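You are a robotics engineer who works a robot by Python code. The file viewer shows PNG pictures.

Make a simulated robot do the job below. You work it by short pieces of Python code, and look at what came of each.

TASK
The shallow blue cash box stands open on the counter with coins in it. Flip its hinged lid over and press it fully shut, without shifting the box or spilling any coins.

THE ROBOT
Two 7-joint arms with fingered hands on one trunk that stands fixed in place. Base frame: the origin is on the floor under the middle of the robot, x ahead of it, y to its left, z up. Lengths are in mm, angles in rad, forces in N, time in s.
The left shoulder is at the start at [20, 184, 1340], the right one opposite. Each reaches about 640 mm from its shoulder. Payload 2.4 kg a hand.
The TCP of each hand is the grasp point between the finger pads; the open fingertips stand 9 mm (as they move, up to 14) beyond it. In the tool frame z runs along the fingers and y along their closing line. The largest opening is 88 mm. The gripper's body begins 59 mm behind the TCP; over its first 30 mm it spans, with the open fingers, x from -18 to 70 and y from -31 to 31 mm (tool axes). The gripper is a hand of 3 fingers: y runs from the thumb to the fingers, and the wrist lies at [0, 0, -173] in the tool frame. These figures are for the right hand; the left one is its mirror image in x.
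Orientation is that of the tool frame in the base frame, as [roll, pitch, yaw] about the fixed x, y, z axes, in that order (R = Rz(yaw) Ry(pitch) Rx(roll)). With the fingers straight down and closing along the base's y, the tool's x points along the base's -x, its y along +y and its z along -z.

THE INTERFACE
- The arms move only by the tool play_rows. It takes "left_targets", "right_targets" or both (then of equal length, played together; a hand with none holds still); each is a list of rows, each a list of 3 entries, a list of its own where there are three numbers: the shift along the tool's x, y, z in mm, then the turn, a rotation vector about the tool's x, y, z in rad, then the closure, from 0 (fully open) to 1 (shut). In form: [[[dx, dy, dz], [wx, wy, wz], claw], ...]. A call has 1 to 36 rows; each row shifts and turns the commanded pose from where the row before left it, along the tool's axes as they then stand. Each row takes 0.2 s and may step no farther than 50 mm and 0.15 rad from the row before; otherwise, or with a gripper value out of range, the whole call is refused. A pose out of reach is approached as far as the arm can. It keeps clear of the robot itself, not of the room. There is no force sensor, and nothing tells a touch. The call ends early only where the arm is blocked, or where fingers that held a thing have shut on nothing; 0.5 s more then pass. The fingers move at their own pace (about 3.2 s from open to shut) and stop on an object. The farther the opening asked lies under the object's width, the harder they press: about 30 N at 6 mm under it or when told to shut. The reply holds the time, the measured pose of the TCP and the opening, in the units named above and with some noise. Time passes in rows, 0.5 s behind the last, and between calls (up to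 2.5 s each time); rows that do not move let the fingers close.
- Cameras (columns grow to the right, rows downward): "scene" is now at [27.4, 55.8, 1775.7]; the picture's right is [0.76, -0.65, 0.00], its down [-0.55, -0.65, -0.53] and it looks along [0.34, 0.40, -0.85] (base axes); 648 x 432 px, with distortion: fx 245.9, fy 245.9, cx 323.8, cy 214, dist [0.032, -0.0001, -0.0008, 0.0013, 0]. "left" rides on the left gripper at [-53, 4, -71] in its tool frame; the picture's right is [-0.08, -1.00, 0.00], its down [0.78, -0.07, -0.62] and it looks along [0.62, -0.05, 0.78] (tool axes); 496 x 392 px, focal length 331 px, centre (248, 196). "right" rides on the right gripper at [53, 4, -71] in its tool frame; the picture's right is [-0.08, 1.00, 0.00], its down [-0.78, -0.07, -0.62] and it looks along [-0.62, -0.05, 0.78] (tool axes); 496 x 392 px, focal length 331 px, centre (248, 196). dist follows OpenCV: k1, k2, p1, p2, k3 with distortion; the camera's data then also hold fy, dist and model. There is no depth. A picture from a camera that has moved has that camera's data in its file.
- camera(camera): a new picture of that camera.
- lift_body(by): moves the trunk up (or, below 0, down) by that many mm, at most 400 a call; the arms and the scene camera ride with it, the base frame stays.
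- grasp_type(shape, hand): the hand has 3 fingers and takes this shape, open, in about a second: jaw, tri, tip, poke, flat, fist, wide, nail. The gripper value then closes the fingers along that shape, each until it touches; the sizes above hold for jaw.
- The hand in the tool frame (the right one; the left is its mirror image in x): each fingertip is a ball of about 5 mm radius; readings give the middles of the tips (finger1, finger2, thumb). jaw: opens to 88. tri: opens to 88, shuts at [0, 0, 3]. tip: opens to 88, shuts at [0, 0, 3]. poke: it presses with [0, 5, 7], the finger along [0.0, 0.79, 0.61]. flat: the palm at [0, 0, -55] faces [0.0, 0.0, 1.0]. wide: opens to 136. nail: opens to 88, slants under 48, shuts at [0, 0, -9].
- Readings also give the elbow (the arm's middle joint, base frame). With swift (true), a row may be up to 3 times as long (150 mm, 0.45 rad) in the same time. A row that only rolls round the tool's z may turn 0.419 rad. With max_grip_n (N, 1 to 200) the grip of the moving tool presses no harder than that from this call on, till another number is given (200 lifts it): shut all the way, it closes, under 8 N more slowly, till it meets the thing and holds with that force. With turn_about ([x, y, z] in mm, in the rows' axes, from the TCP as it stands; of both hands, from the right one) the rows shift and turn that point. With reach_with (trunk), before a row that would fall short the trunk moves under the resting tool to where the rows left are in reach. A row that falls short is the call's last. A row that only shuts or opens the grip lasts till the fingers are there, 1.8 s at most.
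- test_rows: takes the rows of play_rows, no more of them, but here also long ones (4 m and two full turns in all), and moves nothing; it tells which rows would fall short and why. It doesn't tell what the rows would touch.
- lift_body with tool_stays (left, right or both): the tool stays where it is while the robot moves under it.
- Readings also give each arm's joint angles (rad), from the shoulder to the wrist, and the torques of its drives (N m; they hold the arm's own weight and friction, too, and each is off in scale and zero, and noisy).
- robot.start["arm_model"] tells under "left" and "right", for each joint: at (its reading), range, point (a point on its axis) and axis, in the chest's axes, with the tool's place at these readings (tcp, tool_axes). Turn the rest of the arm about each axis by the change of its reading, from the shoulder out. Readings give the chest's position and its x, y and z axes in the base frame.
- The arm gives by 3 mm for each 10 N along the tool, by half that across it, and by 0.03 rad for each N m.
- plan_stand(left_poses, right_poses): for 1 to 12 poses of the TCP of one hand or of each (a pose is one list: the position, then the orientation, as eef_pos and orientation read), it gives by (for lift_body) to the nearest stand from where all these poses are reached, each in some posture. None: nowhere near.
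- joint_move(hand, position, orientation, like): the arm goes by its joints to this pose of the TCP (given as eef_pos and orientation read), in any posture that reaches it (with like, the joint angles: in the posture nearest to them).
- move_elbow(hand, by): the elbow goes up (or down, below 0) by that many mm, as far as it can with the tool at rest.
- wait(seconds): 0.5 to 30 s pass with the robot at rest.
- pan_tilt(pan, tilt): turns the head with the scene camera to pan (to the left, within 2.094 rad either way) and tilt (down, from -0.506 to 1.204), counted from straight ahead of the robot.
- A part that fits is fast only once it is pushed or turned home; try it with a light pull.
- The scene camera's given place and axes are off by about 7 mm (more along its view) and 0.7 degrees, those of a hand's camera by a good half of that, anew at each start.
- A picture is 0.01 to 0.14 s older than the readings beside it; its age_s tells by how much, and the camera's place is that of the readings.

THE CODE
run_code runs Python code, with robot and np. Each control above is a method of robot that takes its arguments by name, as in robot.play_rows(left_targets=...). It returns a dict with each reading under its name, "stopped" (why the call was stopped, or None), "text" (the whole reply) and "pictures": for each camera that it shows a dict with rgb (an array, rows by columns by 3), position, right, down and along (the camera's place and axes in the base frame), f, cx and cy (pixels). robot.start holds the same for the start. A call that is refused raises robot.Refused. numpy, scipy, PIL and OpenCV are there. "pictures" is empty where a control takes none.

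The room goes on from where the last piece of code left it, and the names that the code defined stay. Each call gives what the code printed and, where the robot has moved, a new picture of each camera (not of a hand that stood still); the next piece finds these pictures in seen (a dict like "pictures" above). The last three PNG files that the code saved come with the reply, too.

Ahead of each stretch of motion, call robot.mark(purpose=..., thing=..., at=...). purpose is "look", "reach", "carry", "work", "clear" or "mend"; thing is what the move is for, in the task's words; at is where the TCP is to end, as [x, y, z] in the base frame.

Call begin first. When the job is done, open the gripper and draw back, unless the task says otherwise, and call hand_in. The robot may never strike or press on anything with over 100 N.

Request:
begin()

```text
The code runs in /workdir/runs/start0.
time_s: 0.0
left_eef_pos: [108.5, 452.0, 1260.5]
left_orientation: [3.14, -0.001, -3.14]
left_grip_width: 87.8
left_shape: jaw
left_fingertips: [[-7.9, 49.2, 2.8], [7.1, 49.3, 3.4], [-0.4, -50.4, 3.0]]
left_joint angles: [2.424, 0.183, -1.548, 1.979, 0.813, -1.122, -0.401]
left_joint torques: [3.35, -2.5, -2.06, -1.43, 0.0, -0.02, 0.0]
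left_elbow: [171.8, 255.4, 1512.2]
right_eef_pos: [220.2, 44.4, 1346.4]
right_orientation: [-3.141, -0.001, -3.141]
right_grip_width: 88.1
right_shape: jaw
right_fingertips: [[8.1, 49.0, 4.0], [-8.0, 49.3, 4.6], [-0.4, -50.7, 2.7]]
right_joint angles: [2.782, -0.058, 1.042, 1.641, -0.293, -1.279, -0.466]
right_joint torques: [3.58, 2.56, 0.94, -1.96, -0.03, 0.0, 0.03]
right_elbow: [115.3, -147.4, 1556.4]
trunk travel left (down, up): [-553.0, 277.0]
chest position: [1.3, 0.0, 1339.8]
chest axes: [[1.0, 0.0, -0.0002], [0.0, 1.0, -0.0001], [0.0002, 0.0001, 1.0]]
head pan, tilt: [0.867, 1.018]
at 0 s; pictures: scene, right, left
```

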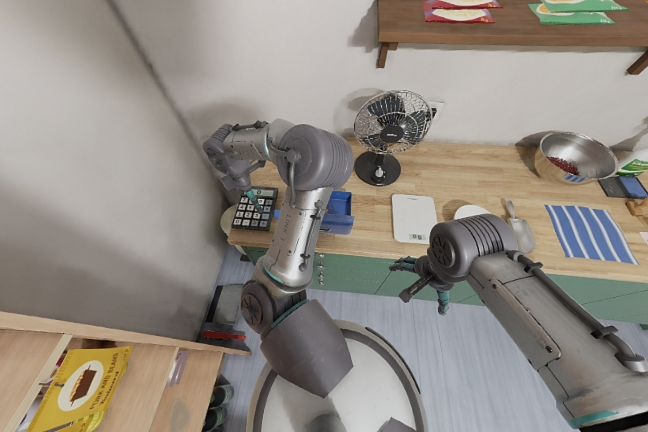

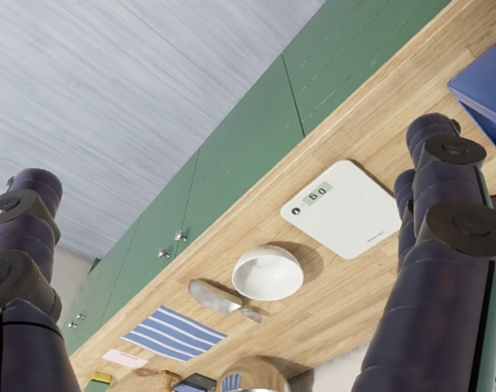

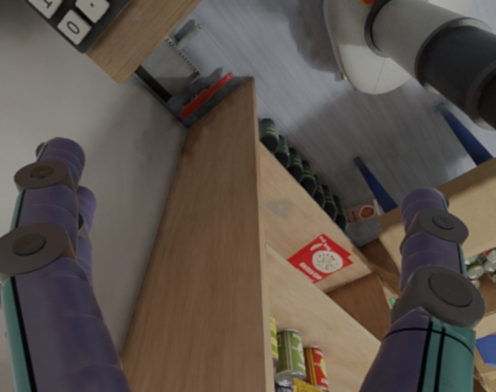

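```python
from PIL import Image
import json
s=robot.start
print(s.keys())
for k,p in s['pictures'].items():
    print(k,{a:b for a,b in p.items() if a!='rgb'})
print(s['arm_model'])
im=Image.fromarray(s['pictures']['scene']['rgb'])
im.crop((200,120,480,300)).resize((1400,900),Image.BICUBIC).save('a.png')
Image.fromarray(s['pictures']['right']['rgb']).resize((1240,980),Image.BICUBIC).save('b.png')
```

```text
dict_keys(['stopped', 'text', 'time_s', 'left_eef_pos', 'left_orientation', 'left_grip_width', 'left_shape', 'left_fingertips', 'left_joint angles', 'left_joint torques', 'left_elbow', 'right_eef_pos', 'right_orientation', 'right_grip_width', 'right_shape', 'right_fingertips', 'right_joint angles', 'right_joint torques', 'right_elbow', 'trunk travel left (down, up)', 'chest position', 'chest axes', 'head pan, tilt', 'pictures', 'arm_model'])
scene {'position': array([  27.4,   55.8, 1775.7]), 'right': array([ 0.7624, -0.6472,  0.    ]), 'down': array([-0.5506, -0.6486, -0.5255]), 'along': array([ 0.34  ,  0.4006, -0.8508]), 'f': 245.9, 'cx': 323.8, 'cy': 214.0, 'fy': 245.9, 'dist': array([ 0.032 , -0.0001, -0.0008,  0.0013,  0.    ]), 'model': 'radial', 'age_s': 0.036}
right {'position': array([ 165.6,   48.2, 1416.4]), 'right': array([8.430e-02, 9.965e-01, 5.000e-04]), 'down': array([ 0.7806, -0.0663,  0.6215]), 'along': array([ 0.6193, -0.052 , -0.7835]), 'f': 330.8, 'cx': 248.0, 'cy': 196.0, 'age_s': 0.04}
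left {'position': array([ 161.5,  456.3, 1331.1]), 'right': array([ 0.0847, -0.9964,  0.002 ]), 'down': array([-0.7812, -0.0652,  0.6209]), 'along': array([-0.6186, -0.0542, -0.7839]), 'f': 330.8, 'cx': 248.0, 'cy': 196.0, 'age_s': 0.034}
{'left': {'at': [2.42409, 0.18378, -1.54846, 1.97851, 0.81297, -1.12207, -0.40073], 'range': [[-1.15192, 2.96706], [-0.40143, 2.56563], [-2.56563, 2.56563], [0.03491, 2.51327], [-2.86234, 2.86234], [-2.00713, 2.00713], [-3.00197, 3.00197]], 'point': [[19.8, 123.0, 0.3], [19.8, 184.1, 0.3], [66.1, 197.2, 53.4], [171.7, 253.6, 173.5], [161.3, 326.8, 159.1], [108.6, 451.4, 94.0], [108.6, 451.5, 39.0]], 'axis': [[0.0, -1.0, -0.0001], [-0.7536, -0.0001, 0.6574], [-0.6463, -0.1827, -0.7409], [-0.7561, 0.0219, 0.6541], [0.3512, -0.8299, 0.4336], [0.9209, 0.3899, 0.0004], [-0.0003, -0.0004, 1.0]], 'slides': [False, False, False, False, False, False, False], 'tcp': [108.6, 451.5, -79.1], 'tool_axes': [[-1.0, 0.0002, -0.0003], [0.0002, 1.0, 0.0004], [0.0003, 0.0004, -1.0]]}, 'right': {'at': [2.78275, -0.05777, 1.04214, 1.63991, -0.29287, -1.27845, -0.46548], 'range': [[-1.15192, 2.96706], [-0.40143, 2.56563], [-2.56563, 2.56563], [0.03491, 2.51327], [-2.86234, 2.86234], [-2.00713, 2.00713], [-3.00197, 3.00197]], 'point': [[19.8, -123.4, 0.2], [19.8, -184.5, 0.2], [44.9, -180.4, 67.3], [115.5, -148.2, 218.0], [155.8, -84.6, 221.7], [220.3, 43.9, 178.5], [220.4, 43.9, 123.5]], 'axis': [[0.0, -1.0, -0.0001], [0.9363, 0.0, -0.3511], [0.3505, 0.0575, 0.9348], [-0.8188, 0.5034, 0.276], [0.4295, 0.8561, -0.2875], [0.8939, -0.4483, 0.0005], [0.0007, 0.0003, -1.0]], 'slides': [False, False, False, False, False, False, False], 'tcp': [220.5, 44.0, 5.4], 'tool_axes': [[-1.0, -0.0007, -0.0007], [-0.0007, 1.0, 0.0003], [0.0007, 0.0003, -1.0]]}}
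at 0 s; pictures: a.png, b.png
```

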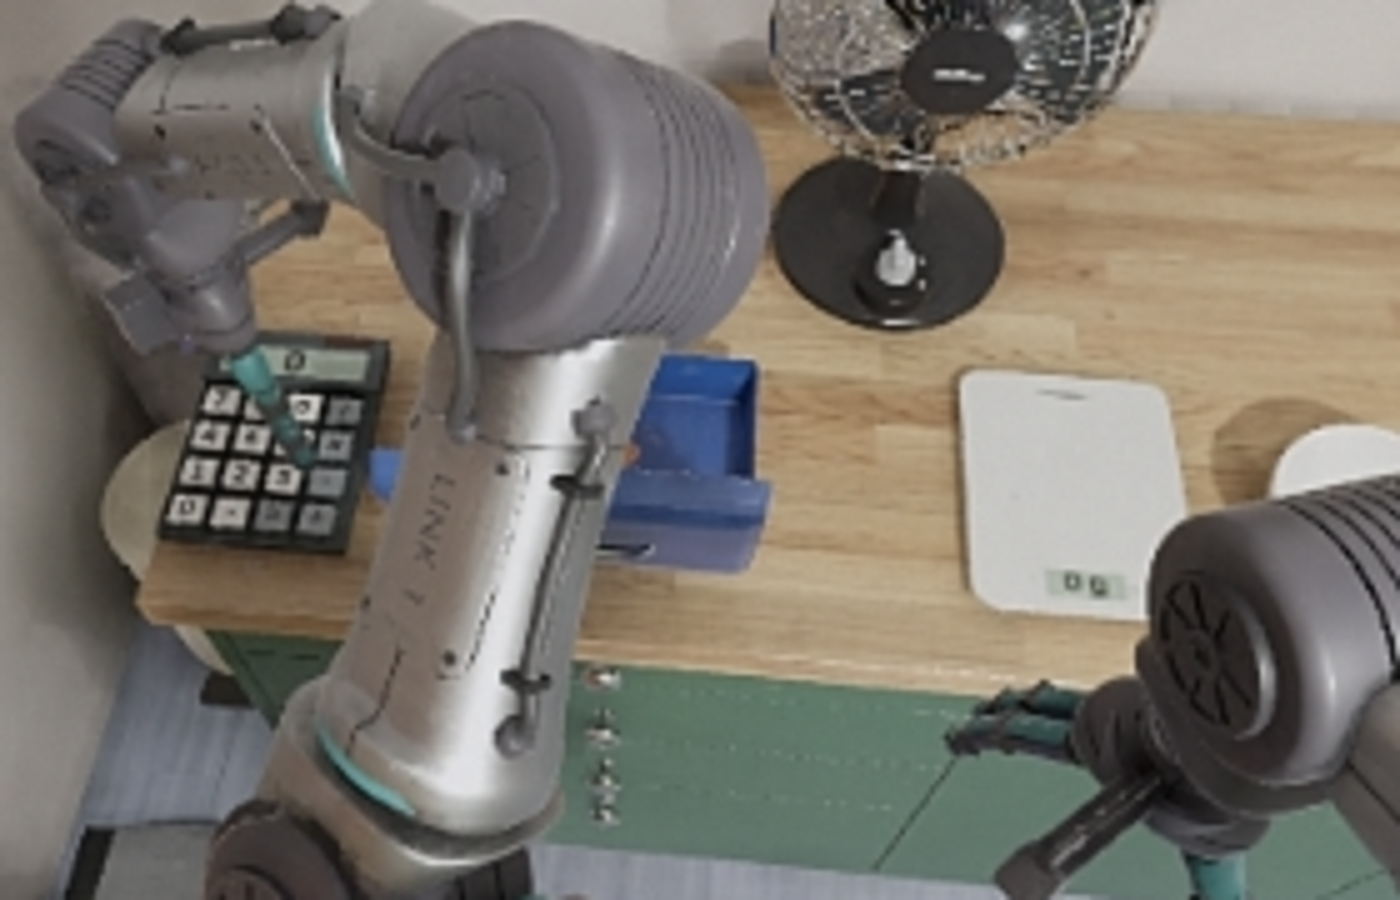

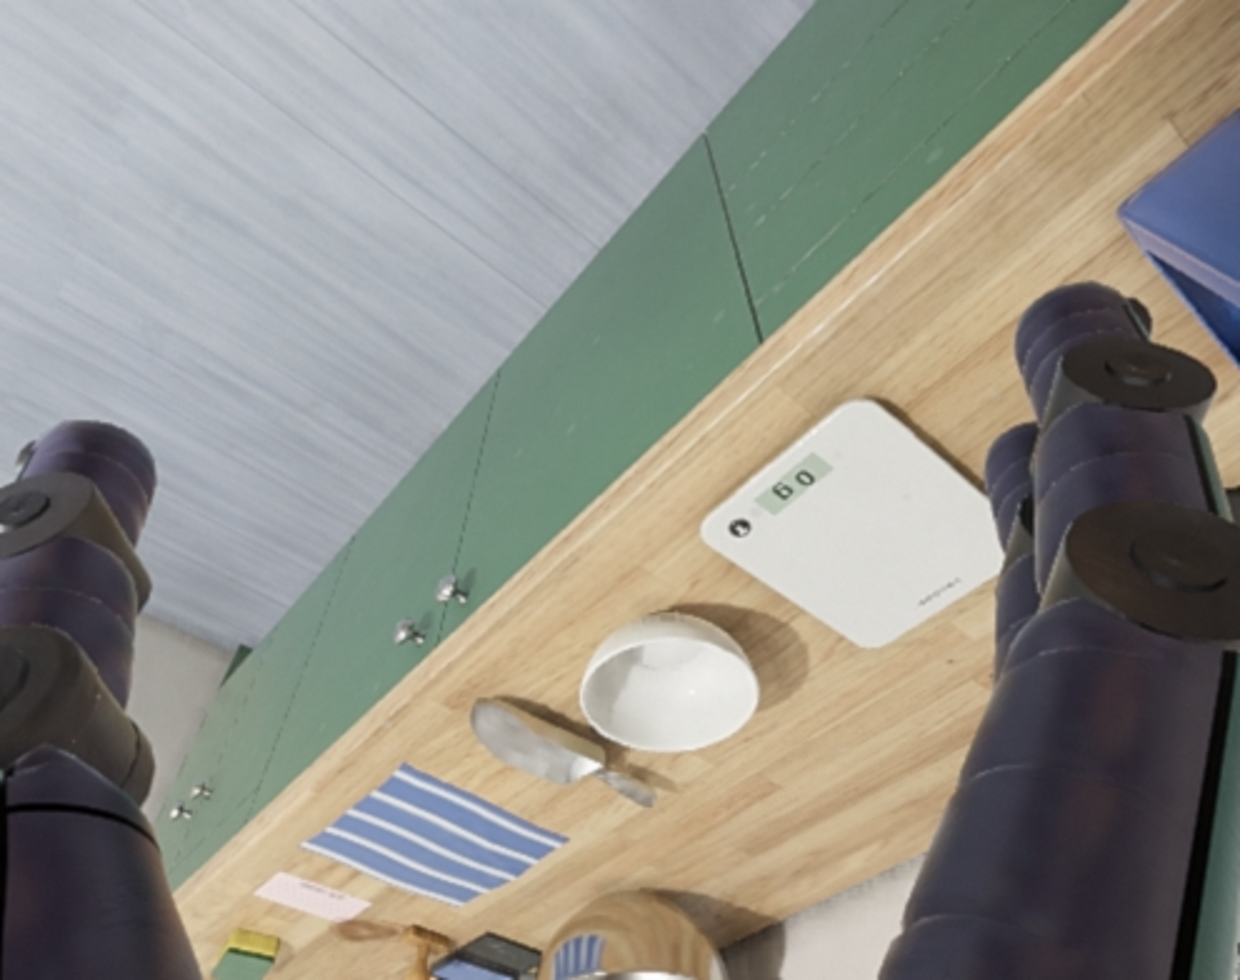

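```python
import cv2
from scipy.spatial.transform import Rotation as Rot
np.set_printoptions(precision=3,suppress=True)
def ray(p,u,v):
    if 'dist' in p:
        K=np.array([[p['f'],0,p['cx']],[0,p.get('fy',p['f']),p['cy']],[0,0,1]])
        x,y=cv2.undistortPoints(np.array([[[u,v]]],float),K,np.array(p['dist']))[0,0]
    else:
        x,y=(u-p['cx'])/p['f'],(v-p['cy'])/p['f']
    d=x*np.array(p['right'])+y*np.array(p['down'])+np.array(p['along'])
    return np.array(p['position'],float),d/np.linalg.norm(d)
def proj(p,P):
    P=np.atleast_2d(P)-np.array(p['position'])
    c=np.stack([P@p['right'],P@p['down'],P@p['along']],1)
    if 'dist' in p:
        K=np.array([[p['f'],0,p['cx']],[0,p.get('fy',p['f']),p['cy']],[0,0,1]])
        return cv2.projectPoints(c,np.zeros(3),np.zeros(3),K,np.array(p['dist']))[0][:,0]
    return c[:,:2]/c[:,2:]*p['f']+[p['cx'],p['cy']]
def onz(p,u,v,z):
    o,d=ray(p,u,v); return o+d*(z-o[2])/d[2]
def tri(*obs):
    A=np.zeros((3,3));b=np.zeros(3);R=[]
    for p,u,v in obs:
        o,d=ray(p,u,v);M=np.eye(3)-np.outer(d,d);A+=M;b+=M@o;R.append((o,M))
    X=np.linalg.solve(A,b)
    return X,[round(float(np.linalg.norm(M@(X-o))),1) for o,M in R]
S0=s['pictures']['scene'];R0=s['pictures']['right'];L0=s['pictures']['left']
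def sa(x,y): return (S0,200+x/5-0.5,120+y/5-0.5)
def rb(x,y): return (R0,x/2.5-0.5,y/2.5-0.5)
print('display',tri(sa(1085,585),rb(793,484)))
print('scale logo',tri(sa(1062,394),rb(940,592)))
print('scale corner',tri(sa(978,603),rb(862,400)))
print('lid corner',tri(sa(768,520),rb(1120,212)))
print('lid corner',tri(sa(770,482),rb(1120,212)))
print('door gap',tri(sa(985,712),rb(762,343)))
im=Image.fromarray(S0['rgb'])
im.crop((300,175,380,245)).resize((1280,1120),Image.LANCZOS).save('a.png')
Image.fromarray(R0['rgb']).crop((416,20,496,160)).resize((640,1120),Image.LANCZOS).save('b.png')
```

```text
display (array([621.371, 159.327, 846.828]), [1.4, 1.4])
scale logo (array([726.505, 287.716, 888.025]), [3.7, 3.7])
scale corner (array([520.313, 201.071, 879.673]), [3.5, 3.5])
lid corner (array([381.711, 325.062, 958.962]), [27.6, 27.6])
lid corner (array([391.98 , 335.831, 962.317]), [40.8, 40.8])
door gap (array([479.381, 134.931, 841.401]), [4.8, 4.8])
at 0 s; pictures: a.png, b.png
```

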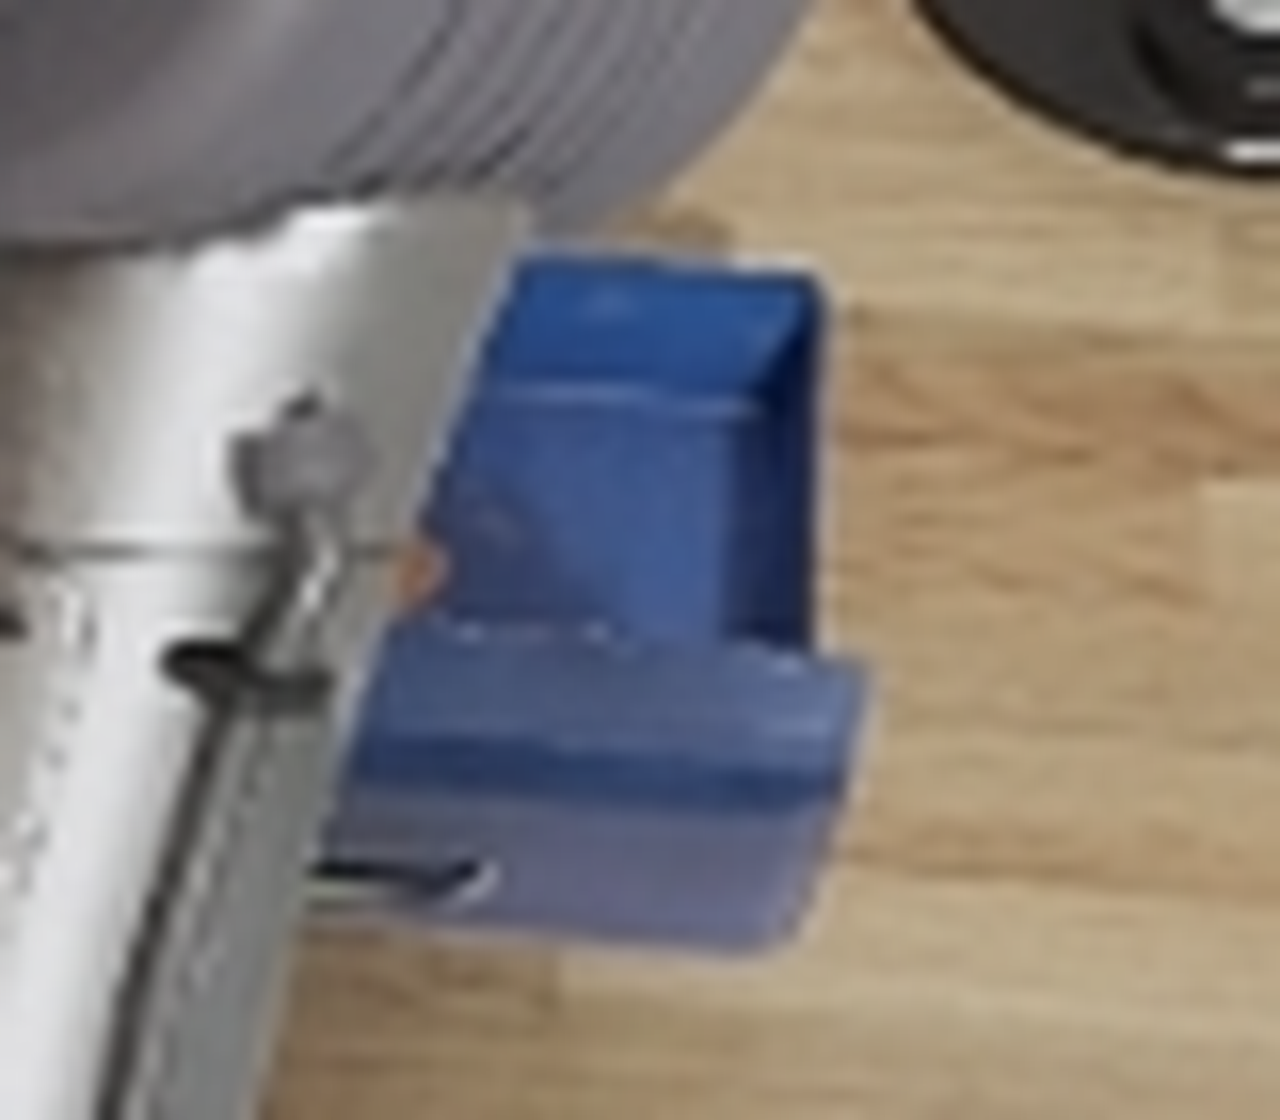

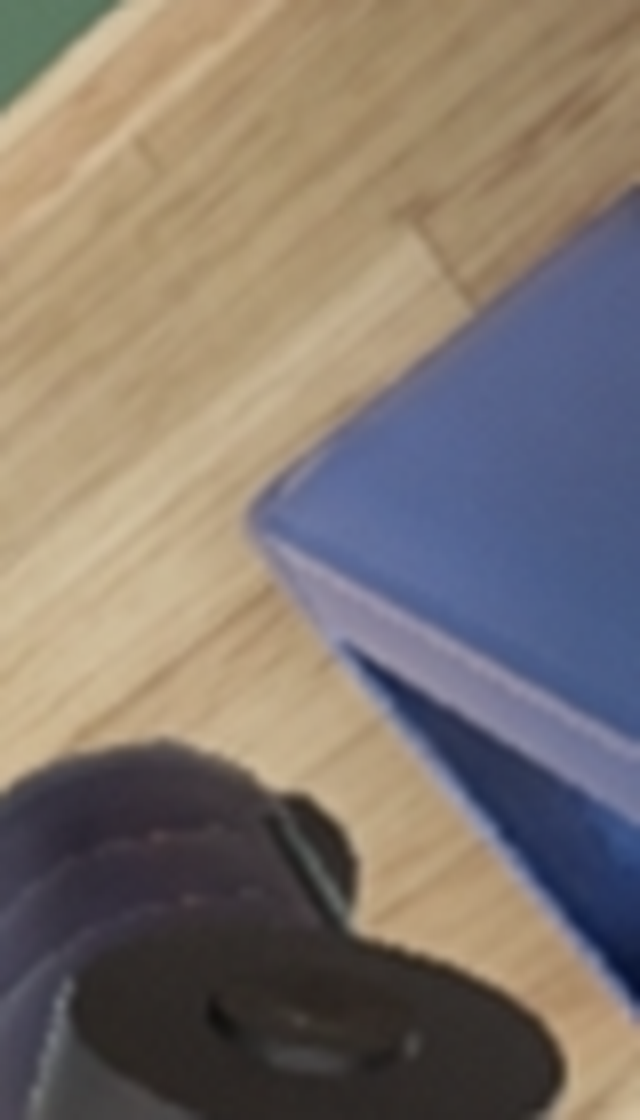

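```python
def ortho(p,z,x0,x1,y0,y1,res=1.0):
    # image: up = +x, left = +y
    xs=np.arange(x1,x0,-res);ys=np.arange(y1,y0,-res)
    X,Y=np.meshgrid(xs,ys,indexing='ij')
    P=np.stack([X.ravel(),Y.ravel(),np.full(X.size,z)],1)
    uv=proj(p,P).reshape(X.shape+(2,)).astype(np.float32)
    return cv2.remap(p['rgb'],uv[...,0],uv[...,1],cv2.INTER_CUBIC)
def grid(img,x0,x1,y0,y1,res=1.0,st=100):
    img=img.copy()
    for x in range(int(np.ceil(x0/st))*st,x1,st):
        r=int((x1-x)/res);cv2.line(img,(0,r),(img.shape[1],r),(255,0,0),1);cv2.putText(img,f'x{x}',(2,r-2),0,0.45,(255,0,0),1)
    for y in range(int(np.ceil(y0/st))*st,y1,st):
        c=int((y1-y)/res);cv2.line(img,(c,0),(c,img.shape[0]),(255,0,0),1);cv2.putText(img,f'y{y}',(c+2,12),0,0.45,(255,0,0),1)
    return img
B=(-100,900,-100,1000)
Image.fromarray(grid(ortho(S0,865,*B),*B)).save('a.png')
Image.fromarray(grid(np.maximum(ortho(R0,865,*B),0),*B)).save('b.png')
Image.fromarray(grid(ortho(L0,865,*B),*B)).save('c.png')
def s16(x,y): return (S0,300+x/16-0.5,175+y/16-0.5)
def r8(x,y): return (R0,416+x/8-0.5,20+y/8-0.5)
print(tri(s16(785,950),r8(250,520)))
print(tri(sa(140,598),(L0,86,53)))
print(tri(sa(185,510),(L0,73,26)))
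```

```text
(array([362.828, 315.489, 953.087]), [6.8, 6.8])
(array([ 11.386, 671.497, 833.002]), [3.5, 3.5])
(array([ 76.662, 620.324, 973.49 ]), [0.0, 0.0])
at 0 s; pictures: a.png, b.png, c.png
```

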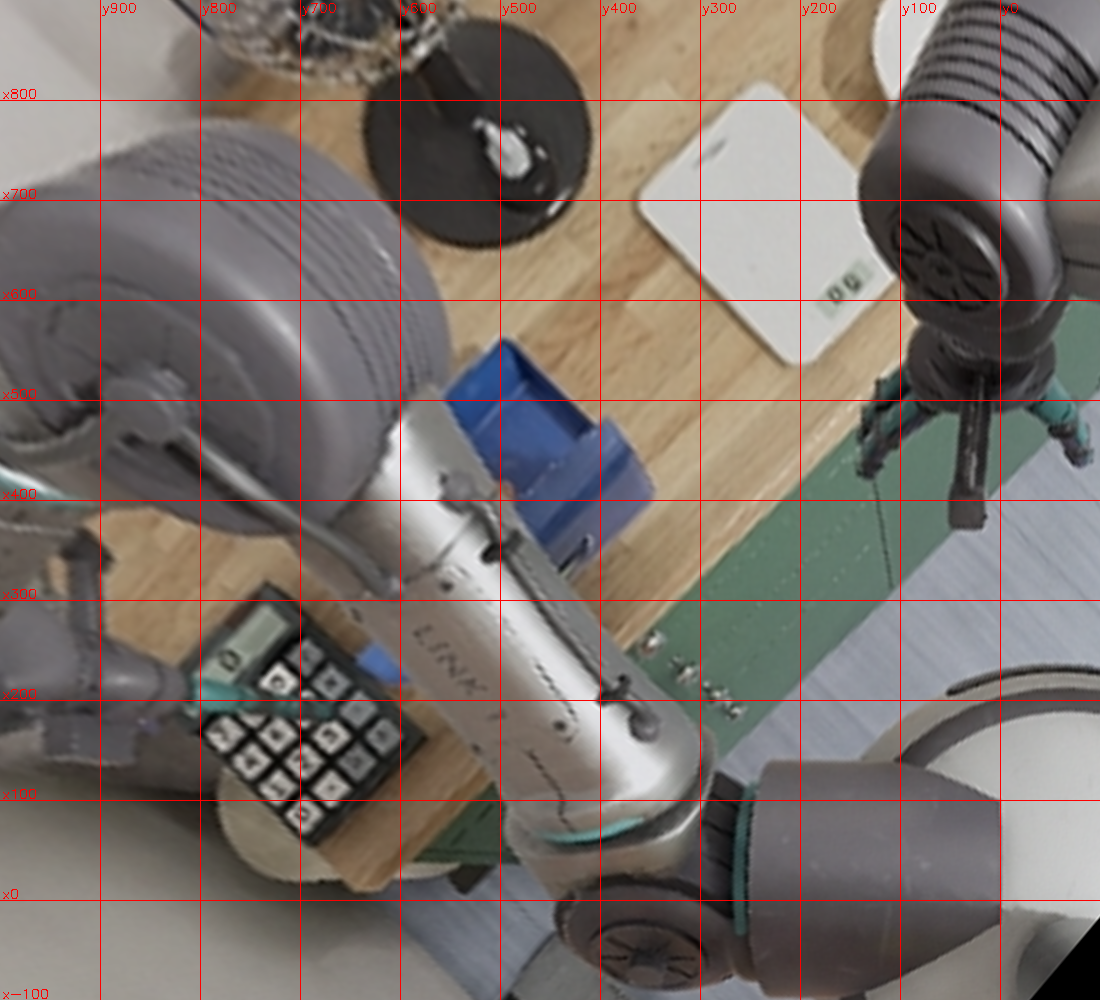

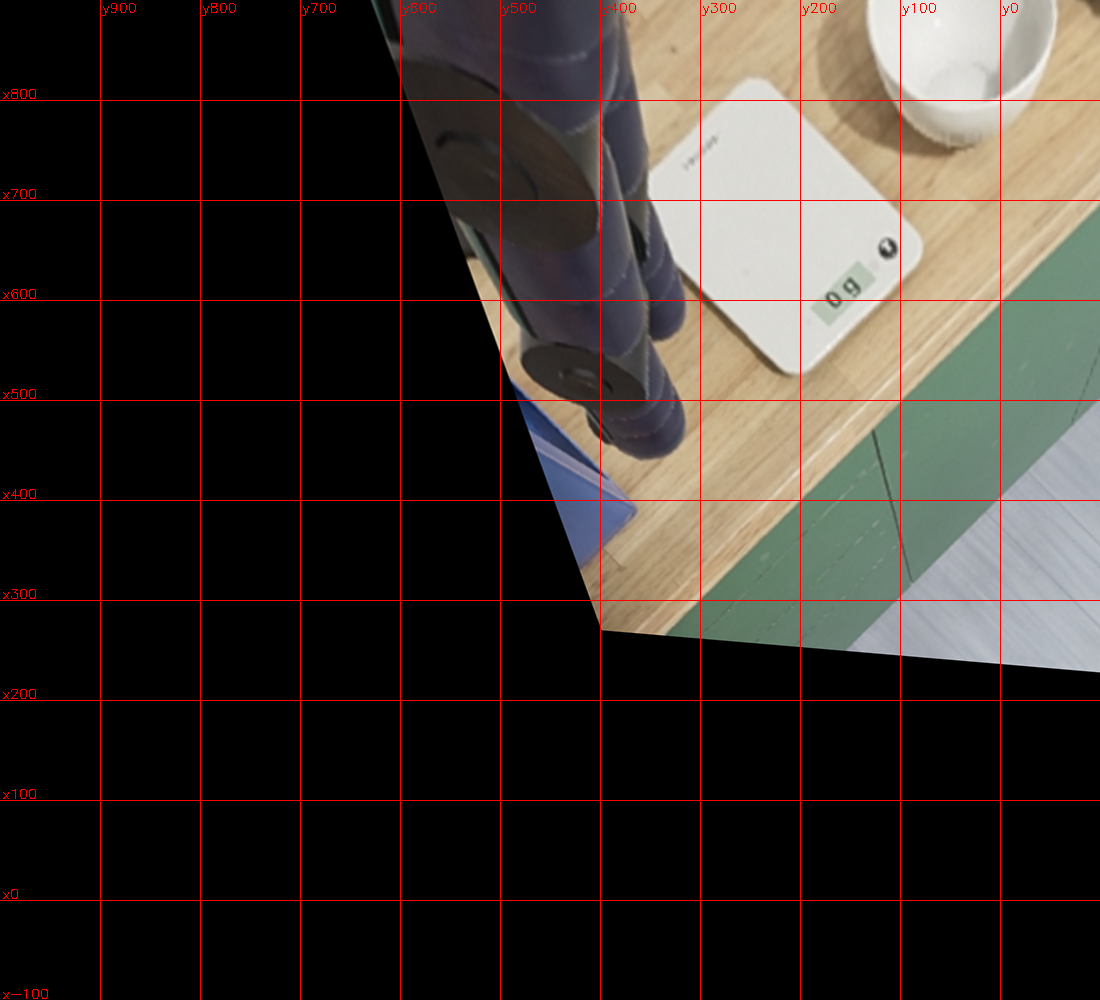

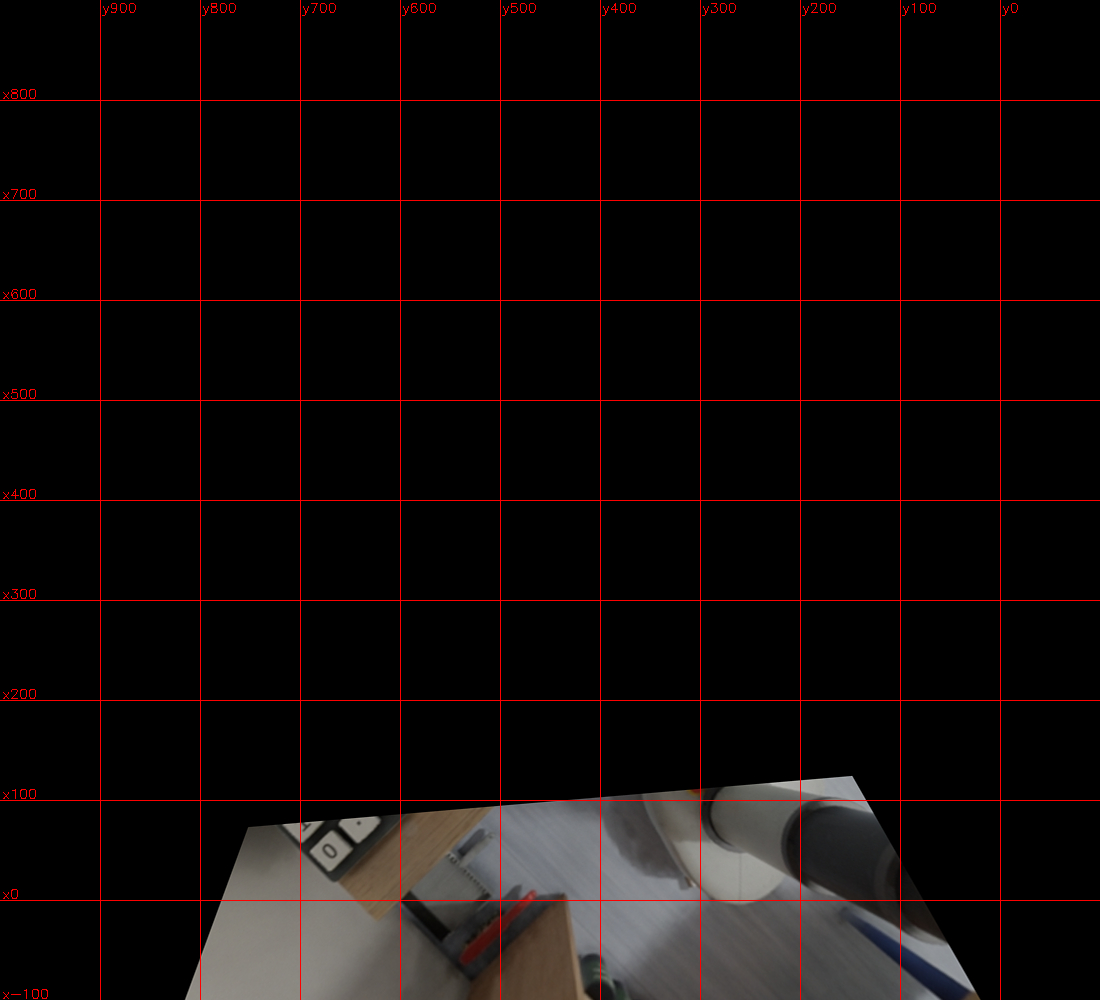

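```python
from scipy.optimize import least_squares
AM=s['arm_model']['left']
q0=np.array(AM['at']);PT=np.array(AM['point']);AX=np.array(AM['axis']);AX/=np.linalg.norm(AX,axis=1)[:,None];RG=np.array(AM['range'])
def fk(q,chest=np.array([1.3,0,1339.8]),full=False):
    R=np.eye(3);t=np.zeros(3);pts=[];axs=[]
    for i in range(7):
        pts.append(R@PT[i]+t+chest);axs.append(R@AX[i])
        Ri=Rot.from_rotvec(AX[i]*(q[i]-q0[i])).as_matrix()
        t=t+R@(PT[i]-Ri@PT[i]);R=R@Ri
    p=R@np.array(AM['tcp'])+t+chest;T=R@np.array(AM['tool_axes']).T
    return (p,T,np.array(pts),np.array(axs)) if full else (p,T)
F=np.array([1,1,0])/2**.5;Lf=np.array([-1,1,0])/2**.5;U=np.array([0,0,1.])
def W(f,l,z): return F*f+Lf*l+U*z
def flz(P): P=np.array(P);return np.stack([P@F,P@Lf,P@U],-1)
def ori(tilt,yaw=0):
    t=np.radians(tilt);Rz=Rot.from_euler('z',yaw,degrees=True).as_matrix()
    z=F*np.sin(t)-U*np.cos(t);x=-F*np.cos(t)-U*np.sin(t)
    return Rz@np.stack([x,np.cross(z,x),z],1)
def ik(p,T,qi,dz=0,w=0.3):
    ch=np.array([1.3,0,1339.8+dz])
    def r(q):
        a,b=fk(q,ch);return np.r_[a-p,200*Rot.from_matrix(b@T.T).as_rotvec(),w*(q-qi)]
    o=least_squares(r,np.clip(qi,RG[:,0]+.02,RG[:,1]-.02),bounds=(RG[:,0]+.01,RG[:,1]-.01))
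    return o.x,np.linalg.norm(o.fun[:6]),fk(o.x,ch,True)[2]
for e in (0.035,0.3,0.6,2.3,2.5):
    q=q0.copy();q[3]=e;pp=fk(q,full=True)[2];print(e,np.linalg.norm(pp[5]-pp[1]))
rng=np.random.default_rng(0)
for name,p,T in [('way',W(430,170,1190),ori(35)),('pre',W(420,110,1060),ori(30)),('press',W(675,90,950),ori(40))]:
  for dz in (0,-130):
    out=[]
    for k in range(25):
        q,e,pp=ik(p,T,rng.uniform(RG[:,0],RG[:,1]),dz)
        if e<1: out.append((np.min(np.minimum(q-RG[:,0],RG[:,1]-q)),q,flz(pp[3])))
    out.sort(key=lambda a:-a[0]);print(name,dz,len(out))
    for o in out[:8:2]: print('   ',round(o[0],2),o[1],o[2].round())
def pose(p,T): return [float(v) for v in p]+[float(v) for v in Rot.from_matrix(T).as_euler('xyz')]
print(robot.plan_stand(left_poses=[pose(W(420,110,1060),ori(30)),pose(W(560,100,1080),ori(35)),pose(W(675,90,945),ori(40))])['text'])
```

```text
0.035 460.8180957708502
0.3 462.6431054464757
0.6 454.94088560417686
2.3 236.30610368772003
2.5 195.53433276022827
way 0 15
    0.01 [ 2.785  2.532  1.043  2.503  0.705  1.997 -1.039] [ 219.  262. 1164.]
    0.01 [ 1.801  2.249  1.407  2.503  0.972  1.388 -0.508] [ 200.  347. 1306.]
    0.01 [ 1.259 -0.078 -1.687  2.503 -0.819  1.837 -2.992] [ 313.  -42. 1269.]
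    0.01 [ 2.957  0.416 -1.024  2.503 -0.31   0.414  1.588] [ 265.  161. 1544.]
way -130 15
    0.17 [ 1.54   2.083  2.23   2.338  1.496  1.699 -0.576] [ 230.  340. 1229.]
    0.05 [ 0.876  2.519  2.421  2.338  1.729  1.053 -0.603] [ 163.  315. 1343.]
    0.01 [ 2.957 -0.176 -1.226  2.338 -2.125  0.524 -2.749] [ 170.   66. 1444.]
    0.01 [ 0.837  2.556  2.418  2.338 -1.389 -1.001  2.527] [ 159.  309. 1352.]
pre 0 16
    0.18 [ 2.401  2.223  0.381  2.336  0.43   1.395 -0.347] [ 231.  307. 1222.]
    0.18 [1.092 1.7   1.31  2.336 0.456 1.096 0.293] [ 309.  291. 1337.]
    0.18 [0.908 1.695 1.48  2.336 0.452 1.085 0.319] [ 312.  289. 1341.]
    0.18 [ 2.097  0.461 -0.471  2.336 -0.121  0.811  1.893] [ 364.   62. 1425.]
pre -130 0
press 0 0
press -130 21
    0.85 [ 1.623  0.471 -0.646  0.883  1.443 -0.309  0.744] [ 378.   56. 1200.]
    0.85 [ 1.406  1.089  1.146  0.882  1.25   0.552 -0.591] [ 378.  166. 1178.]
    0.85 [ 1.429  1.084  1.099  0.882  1.27   0.54  -0.583] [ 378.  165. 1180.]
    0.85 [ 1.135  1.11   1.665  0.882  1.055  0.675 -0.685] [ 372.  175. 1158.]
by: -200.0
at 0 s; pictures: scene
```

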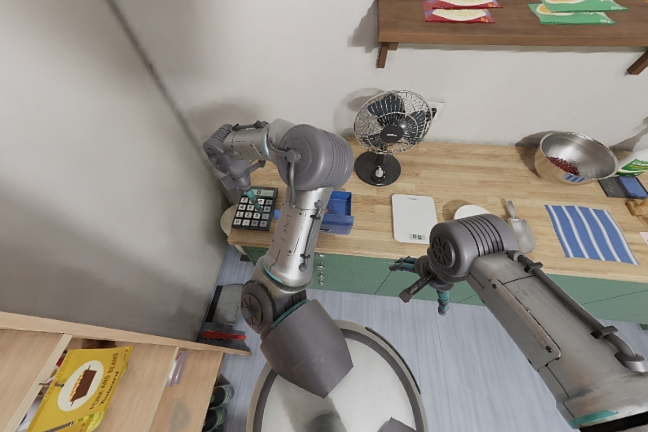

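```python
from scipy.spatial.transform import Slerp
def ori2(tilt,yaw=0):
    # camera on the robot's side, fingers tilted toward the box
    return ori(tilt,yaw)@np.diag([-1,-1,1.])
def cur(r): return np.array(r['left_eef_pos'],float),Rot.from_euler('xyz',r['left_orientation']).as_matrix()
def rows_from(p,T,path):
    rows=[]
    for p2,T2,c in path:
        rows.append([[float(v) for v in T.T@(p2-p)],[float(v) for v in Rot.from_matrix(T.T@T2).as_rotvec()],float(c)]);p,T=p2,T2
    return rows
def line(p,T,p2,T2,n,c0,c1=None,ease=0.3):
    c1=c0 if c1 is None else c1
    sl=Slerp([0,1],Rot.from_matrix([T,T2]));out=[]
    for k in range(1,n+1):
        t=k/n;u=min(1,t-ease*np.sin(2*np.pi*t)/(2*np.pi))
        out.append((p+(p2-p)*u,sl(u).as_matrix(),c0+(c1-c0)*t))
    return out
p,T=cur(s)
path=line(p,T,W(400,120,1250),ori2(0),21,0)
rows=rows_from(p,T,path)
print(max(np.linalg.norm(r[1]) for r in rows))
print(robot.test_rows(left_targets=rows)['text'])
q=q0.copy()
for a,b,c in path[::4]:
    q,e,pp=ik(a,b,q,0);print(q,round(e,1),flz(pp[3]).round())
# the later swing, relative to the present trunk height (+190)
ext=[(W(440,100,1240),ori2(15),1),(W(540,100,1270),ori2(18),1),(W(630,100,1230),ori2(22),1),(W(670,100,1140),ori2(25),1)]
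for a,b,c in ext:
    q,e,pp=ik(a,b,q,0);print(q,round(e,1),flz(pp[3]).round())
print(robot.test_rows(left_targets=rows_from(p,T,path+ext))['text'])
```

```text
0.14583272893445368
every row is in reach
left fingertips at the last pose, as now bent (base frame): [[227.0, 327.0, 1248.0], [239.0, 338.0, 1248.0], [163.0, 403.0, 1247.0]]
[ 2.439  0.173 -1.533  1.989  0.799 -1.105 -0.461] 0.0 [ 299.   57. 1516.]
[ 2.509  0.119 -1.442  2.031  0.73  -1.035 -0.718] 0.0 [ 283.   54. 1527.]
[ 2.612  0.066 -1.301  2.078  0.621 -0.945 -1.049] 0.0 [ 263.   55. 1541.]
[ 2.723  0.042 -1.128  2.115  0.481 -0.861 -1.388] 0.0 [ 245.   63. 1553.]
[ 2.802  0.05  -0.981  2.132  0.354 -0.807 -1.651] 0.0 [ 235.   73. 1559.]
[ 2.849  0.07  -0.874  2.136  0.257 -0.779 -1.833] 0.0 [ 231.   81. 1562.]
[ 2.837  0.085 -0.773  2.182  0.337 -0.439 -1.819] 0.0 [ 235.   80. 1560.]
[ 2.633  0.234 -0.792  1.626  0.312 -0.7   -1.761] 0.0 [ 287.   77. 1531.]
[ 2.268  0.476 -0.69   1.062  0.35  -0.776 -1.721] 0.0 [ 353.   83. 1456.]
[ 1.799  0.632 -0.507  0.622  0.452 -0.741 -1.694] 0.0 [ 384.   91. 1360.]
every row is in reach
left fingertips at the last pose, as now bent (base frame): [[434.0, 505.0, 1134.0], [444.0, 515.0, 1141.0], [369.0, 580.0, 1137.0]]
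at 0 s; pictures: scene
```

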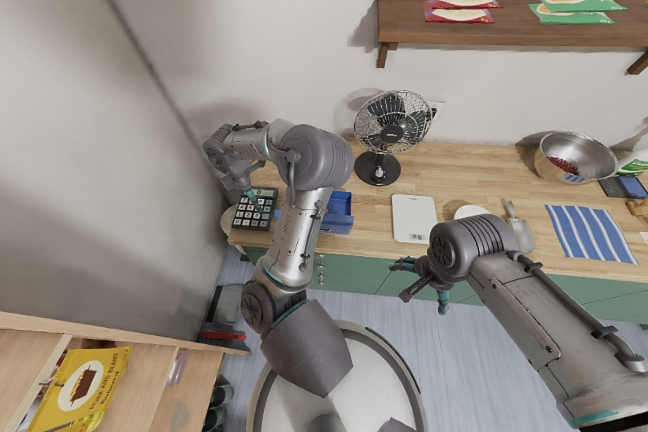

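```python
robot.mark(purpose="reach",thing="lid of the blue cash box",at=[float(v) for v in path[-1][0]])
r=robot.play_rows(left_targets=rows);print(r['text'])
CMD=path[-1][:2]
print(flz(r['left_eef_pos']))
```

```text
time_s: 4.7
left_eef_pos: [199.9, 367.2, 1249.2]
left_orientation: [3.135, -0.002, 0.782]
left_grip_width: 87.8
left_shape: jaw
left_fingertips: [[-7.9, 49.2, 2.8], [7.1, 49.3, 3.4], [-0.4, -50.4, 3.0]]
left_joint angles: [2.791, 0.028, -0.913, 2.133, 0.372, -0.803, -1.939]
left_joint torques: [3.06, -1.56, -0.85, -1.47, 0.01, -0.03, 0.05]
left_elbow: [117.0, 213.0, 1558.5]
right_eef_pos: [220.3, 44.7, 1346.1]
right_orientation: [-3.141, -0.001, -3.141]
right_grip_width: 88.1
right_shape: jaw
right_fingertips: [[8.1, 49.0, 4.0], [-8.0, 49.3, 4.6], [-0.4, -50.7, 2.7]]
right_joint angles: [2.782, -0.059, 1.042, 1.641, -0.293, -1.276, -0.466]
right_joint torques: [3.42, 2.4, 0.9, -1.94, -0.04, -0.02, 0.03]
right_elbow: [115.3, -147.4, 1556.4]
left joints allow a turn about the tool's z of: [1.396, -5.76]
trunk travel left (down, up): [-553.0, 277.0]
chest position: [1.2, 0.1, 1340.3]
chest axes: [[1.0, 0.0, -0.0001], [0.0, 1.0, -0.0003], [0.0001, 0.0003, 1.0]]
head pan, tilt: [0.867, 1.018]
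[ 401.     118.299 1249.2  ]
at 5 s; pictures: scene, left
```

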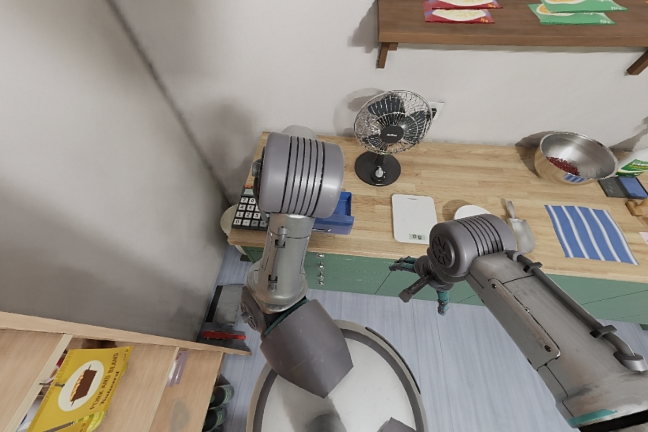

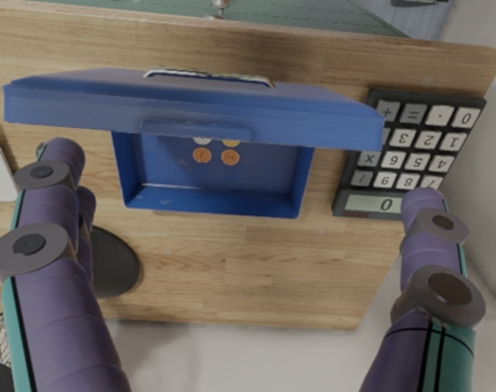

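```python
L1=seen['left'];S1=seen['scene']
def avg(cam,n=6):
    ps=[robot.camera(camera=cam)['pictures'][cam] for _ in range(n)]
    o=dict(ps[0]);o['rgb']=np.mean([p['rgb'] for p in ps],0).round().astype(np.uint8)
    for k in('position','right','down','along'):o[k]=np.mean([p[k] for p in ps],0)
    return o
L1=avg('left',4);S1=avg('scene',3)
def crop(p,box,k,name,g=1.0):
    a=(255*(p['rgb']/255.)**g).astype(np.uint8)
    Image.fromarray(a).crop(box).resize(((box[2]-box[0])*k,(box[3]-box[1])*k),Image.BICUBIC).save(name)
crop(L1,(0,50,220,230),6,'a.png',0.8);crop(L1,(190,50,410,230),6,'b.png',0.8);crop(S1,(300,175,380,245),16,'c.png')
print({a:b for a,b in L1.items() if a!='rgb'})
```

```text
{'position': array([ 164.3,  327.2, 1320.2]), 'right': array([-0.763,  0.646, -0.006]), 'down': array([0.503, 0.6  , 0.622]), 'along': array([ 0.406,  0.471, -0.783]), 'f': 330.8, 'cx': 248.0, 'cy': 196.0, 'age_s': 0.022}
at 5 s; pictures: a.png, b.png, c.png
```

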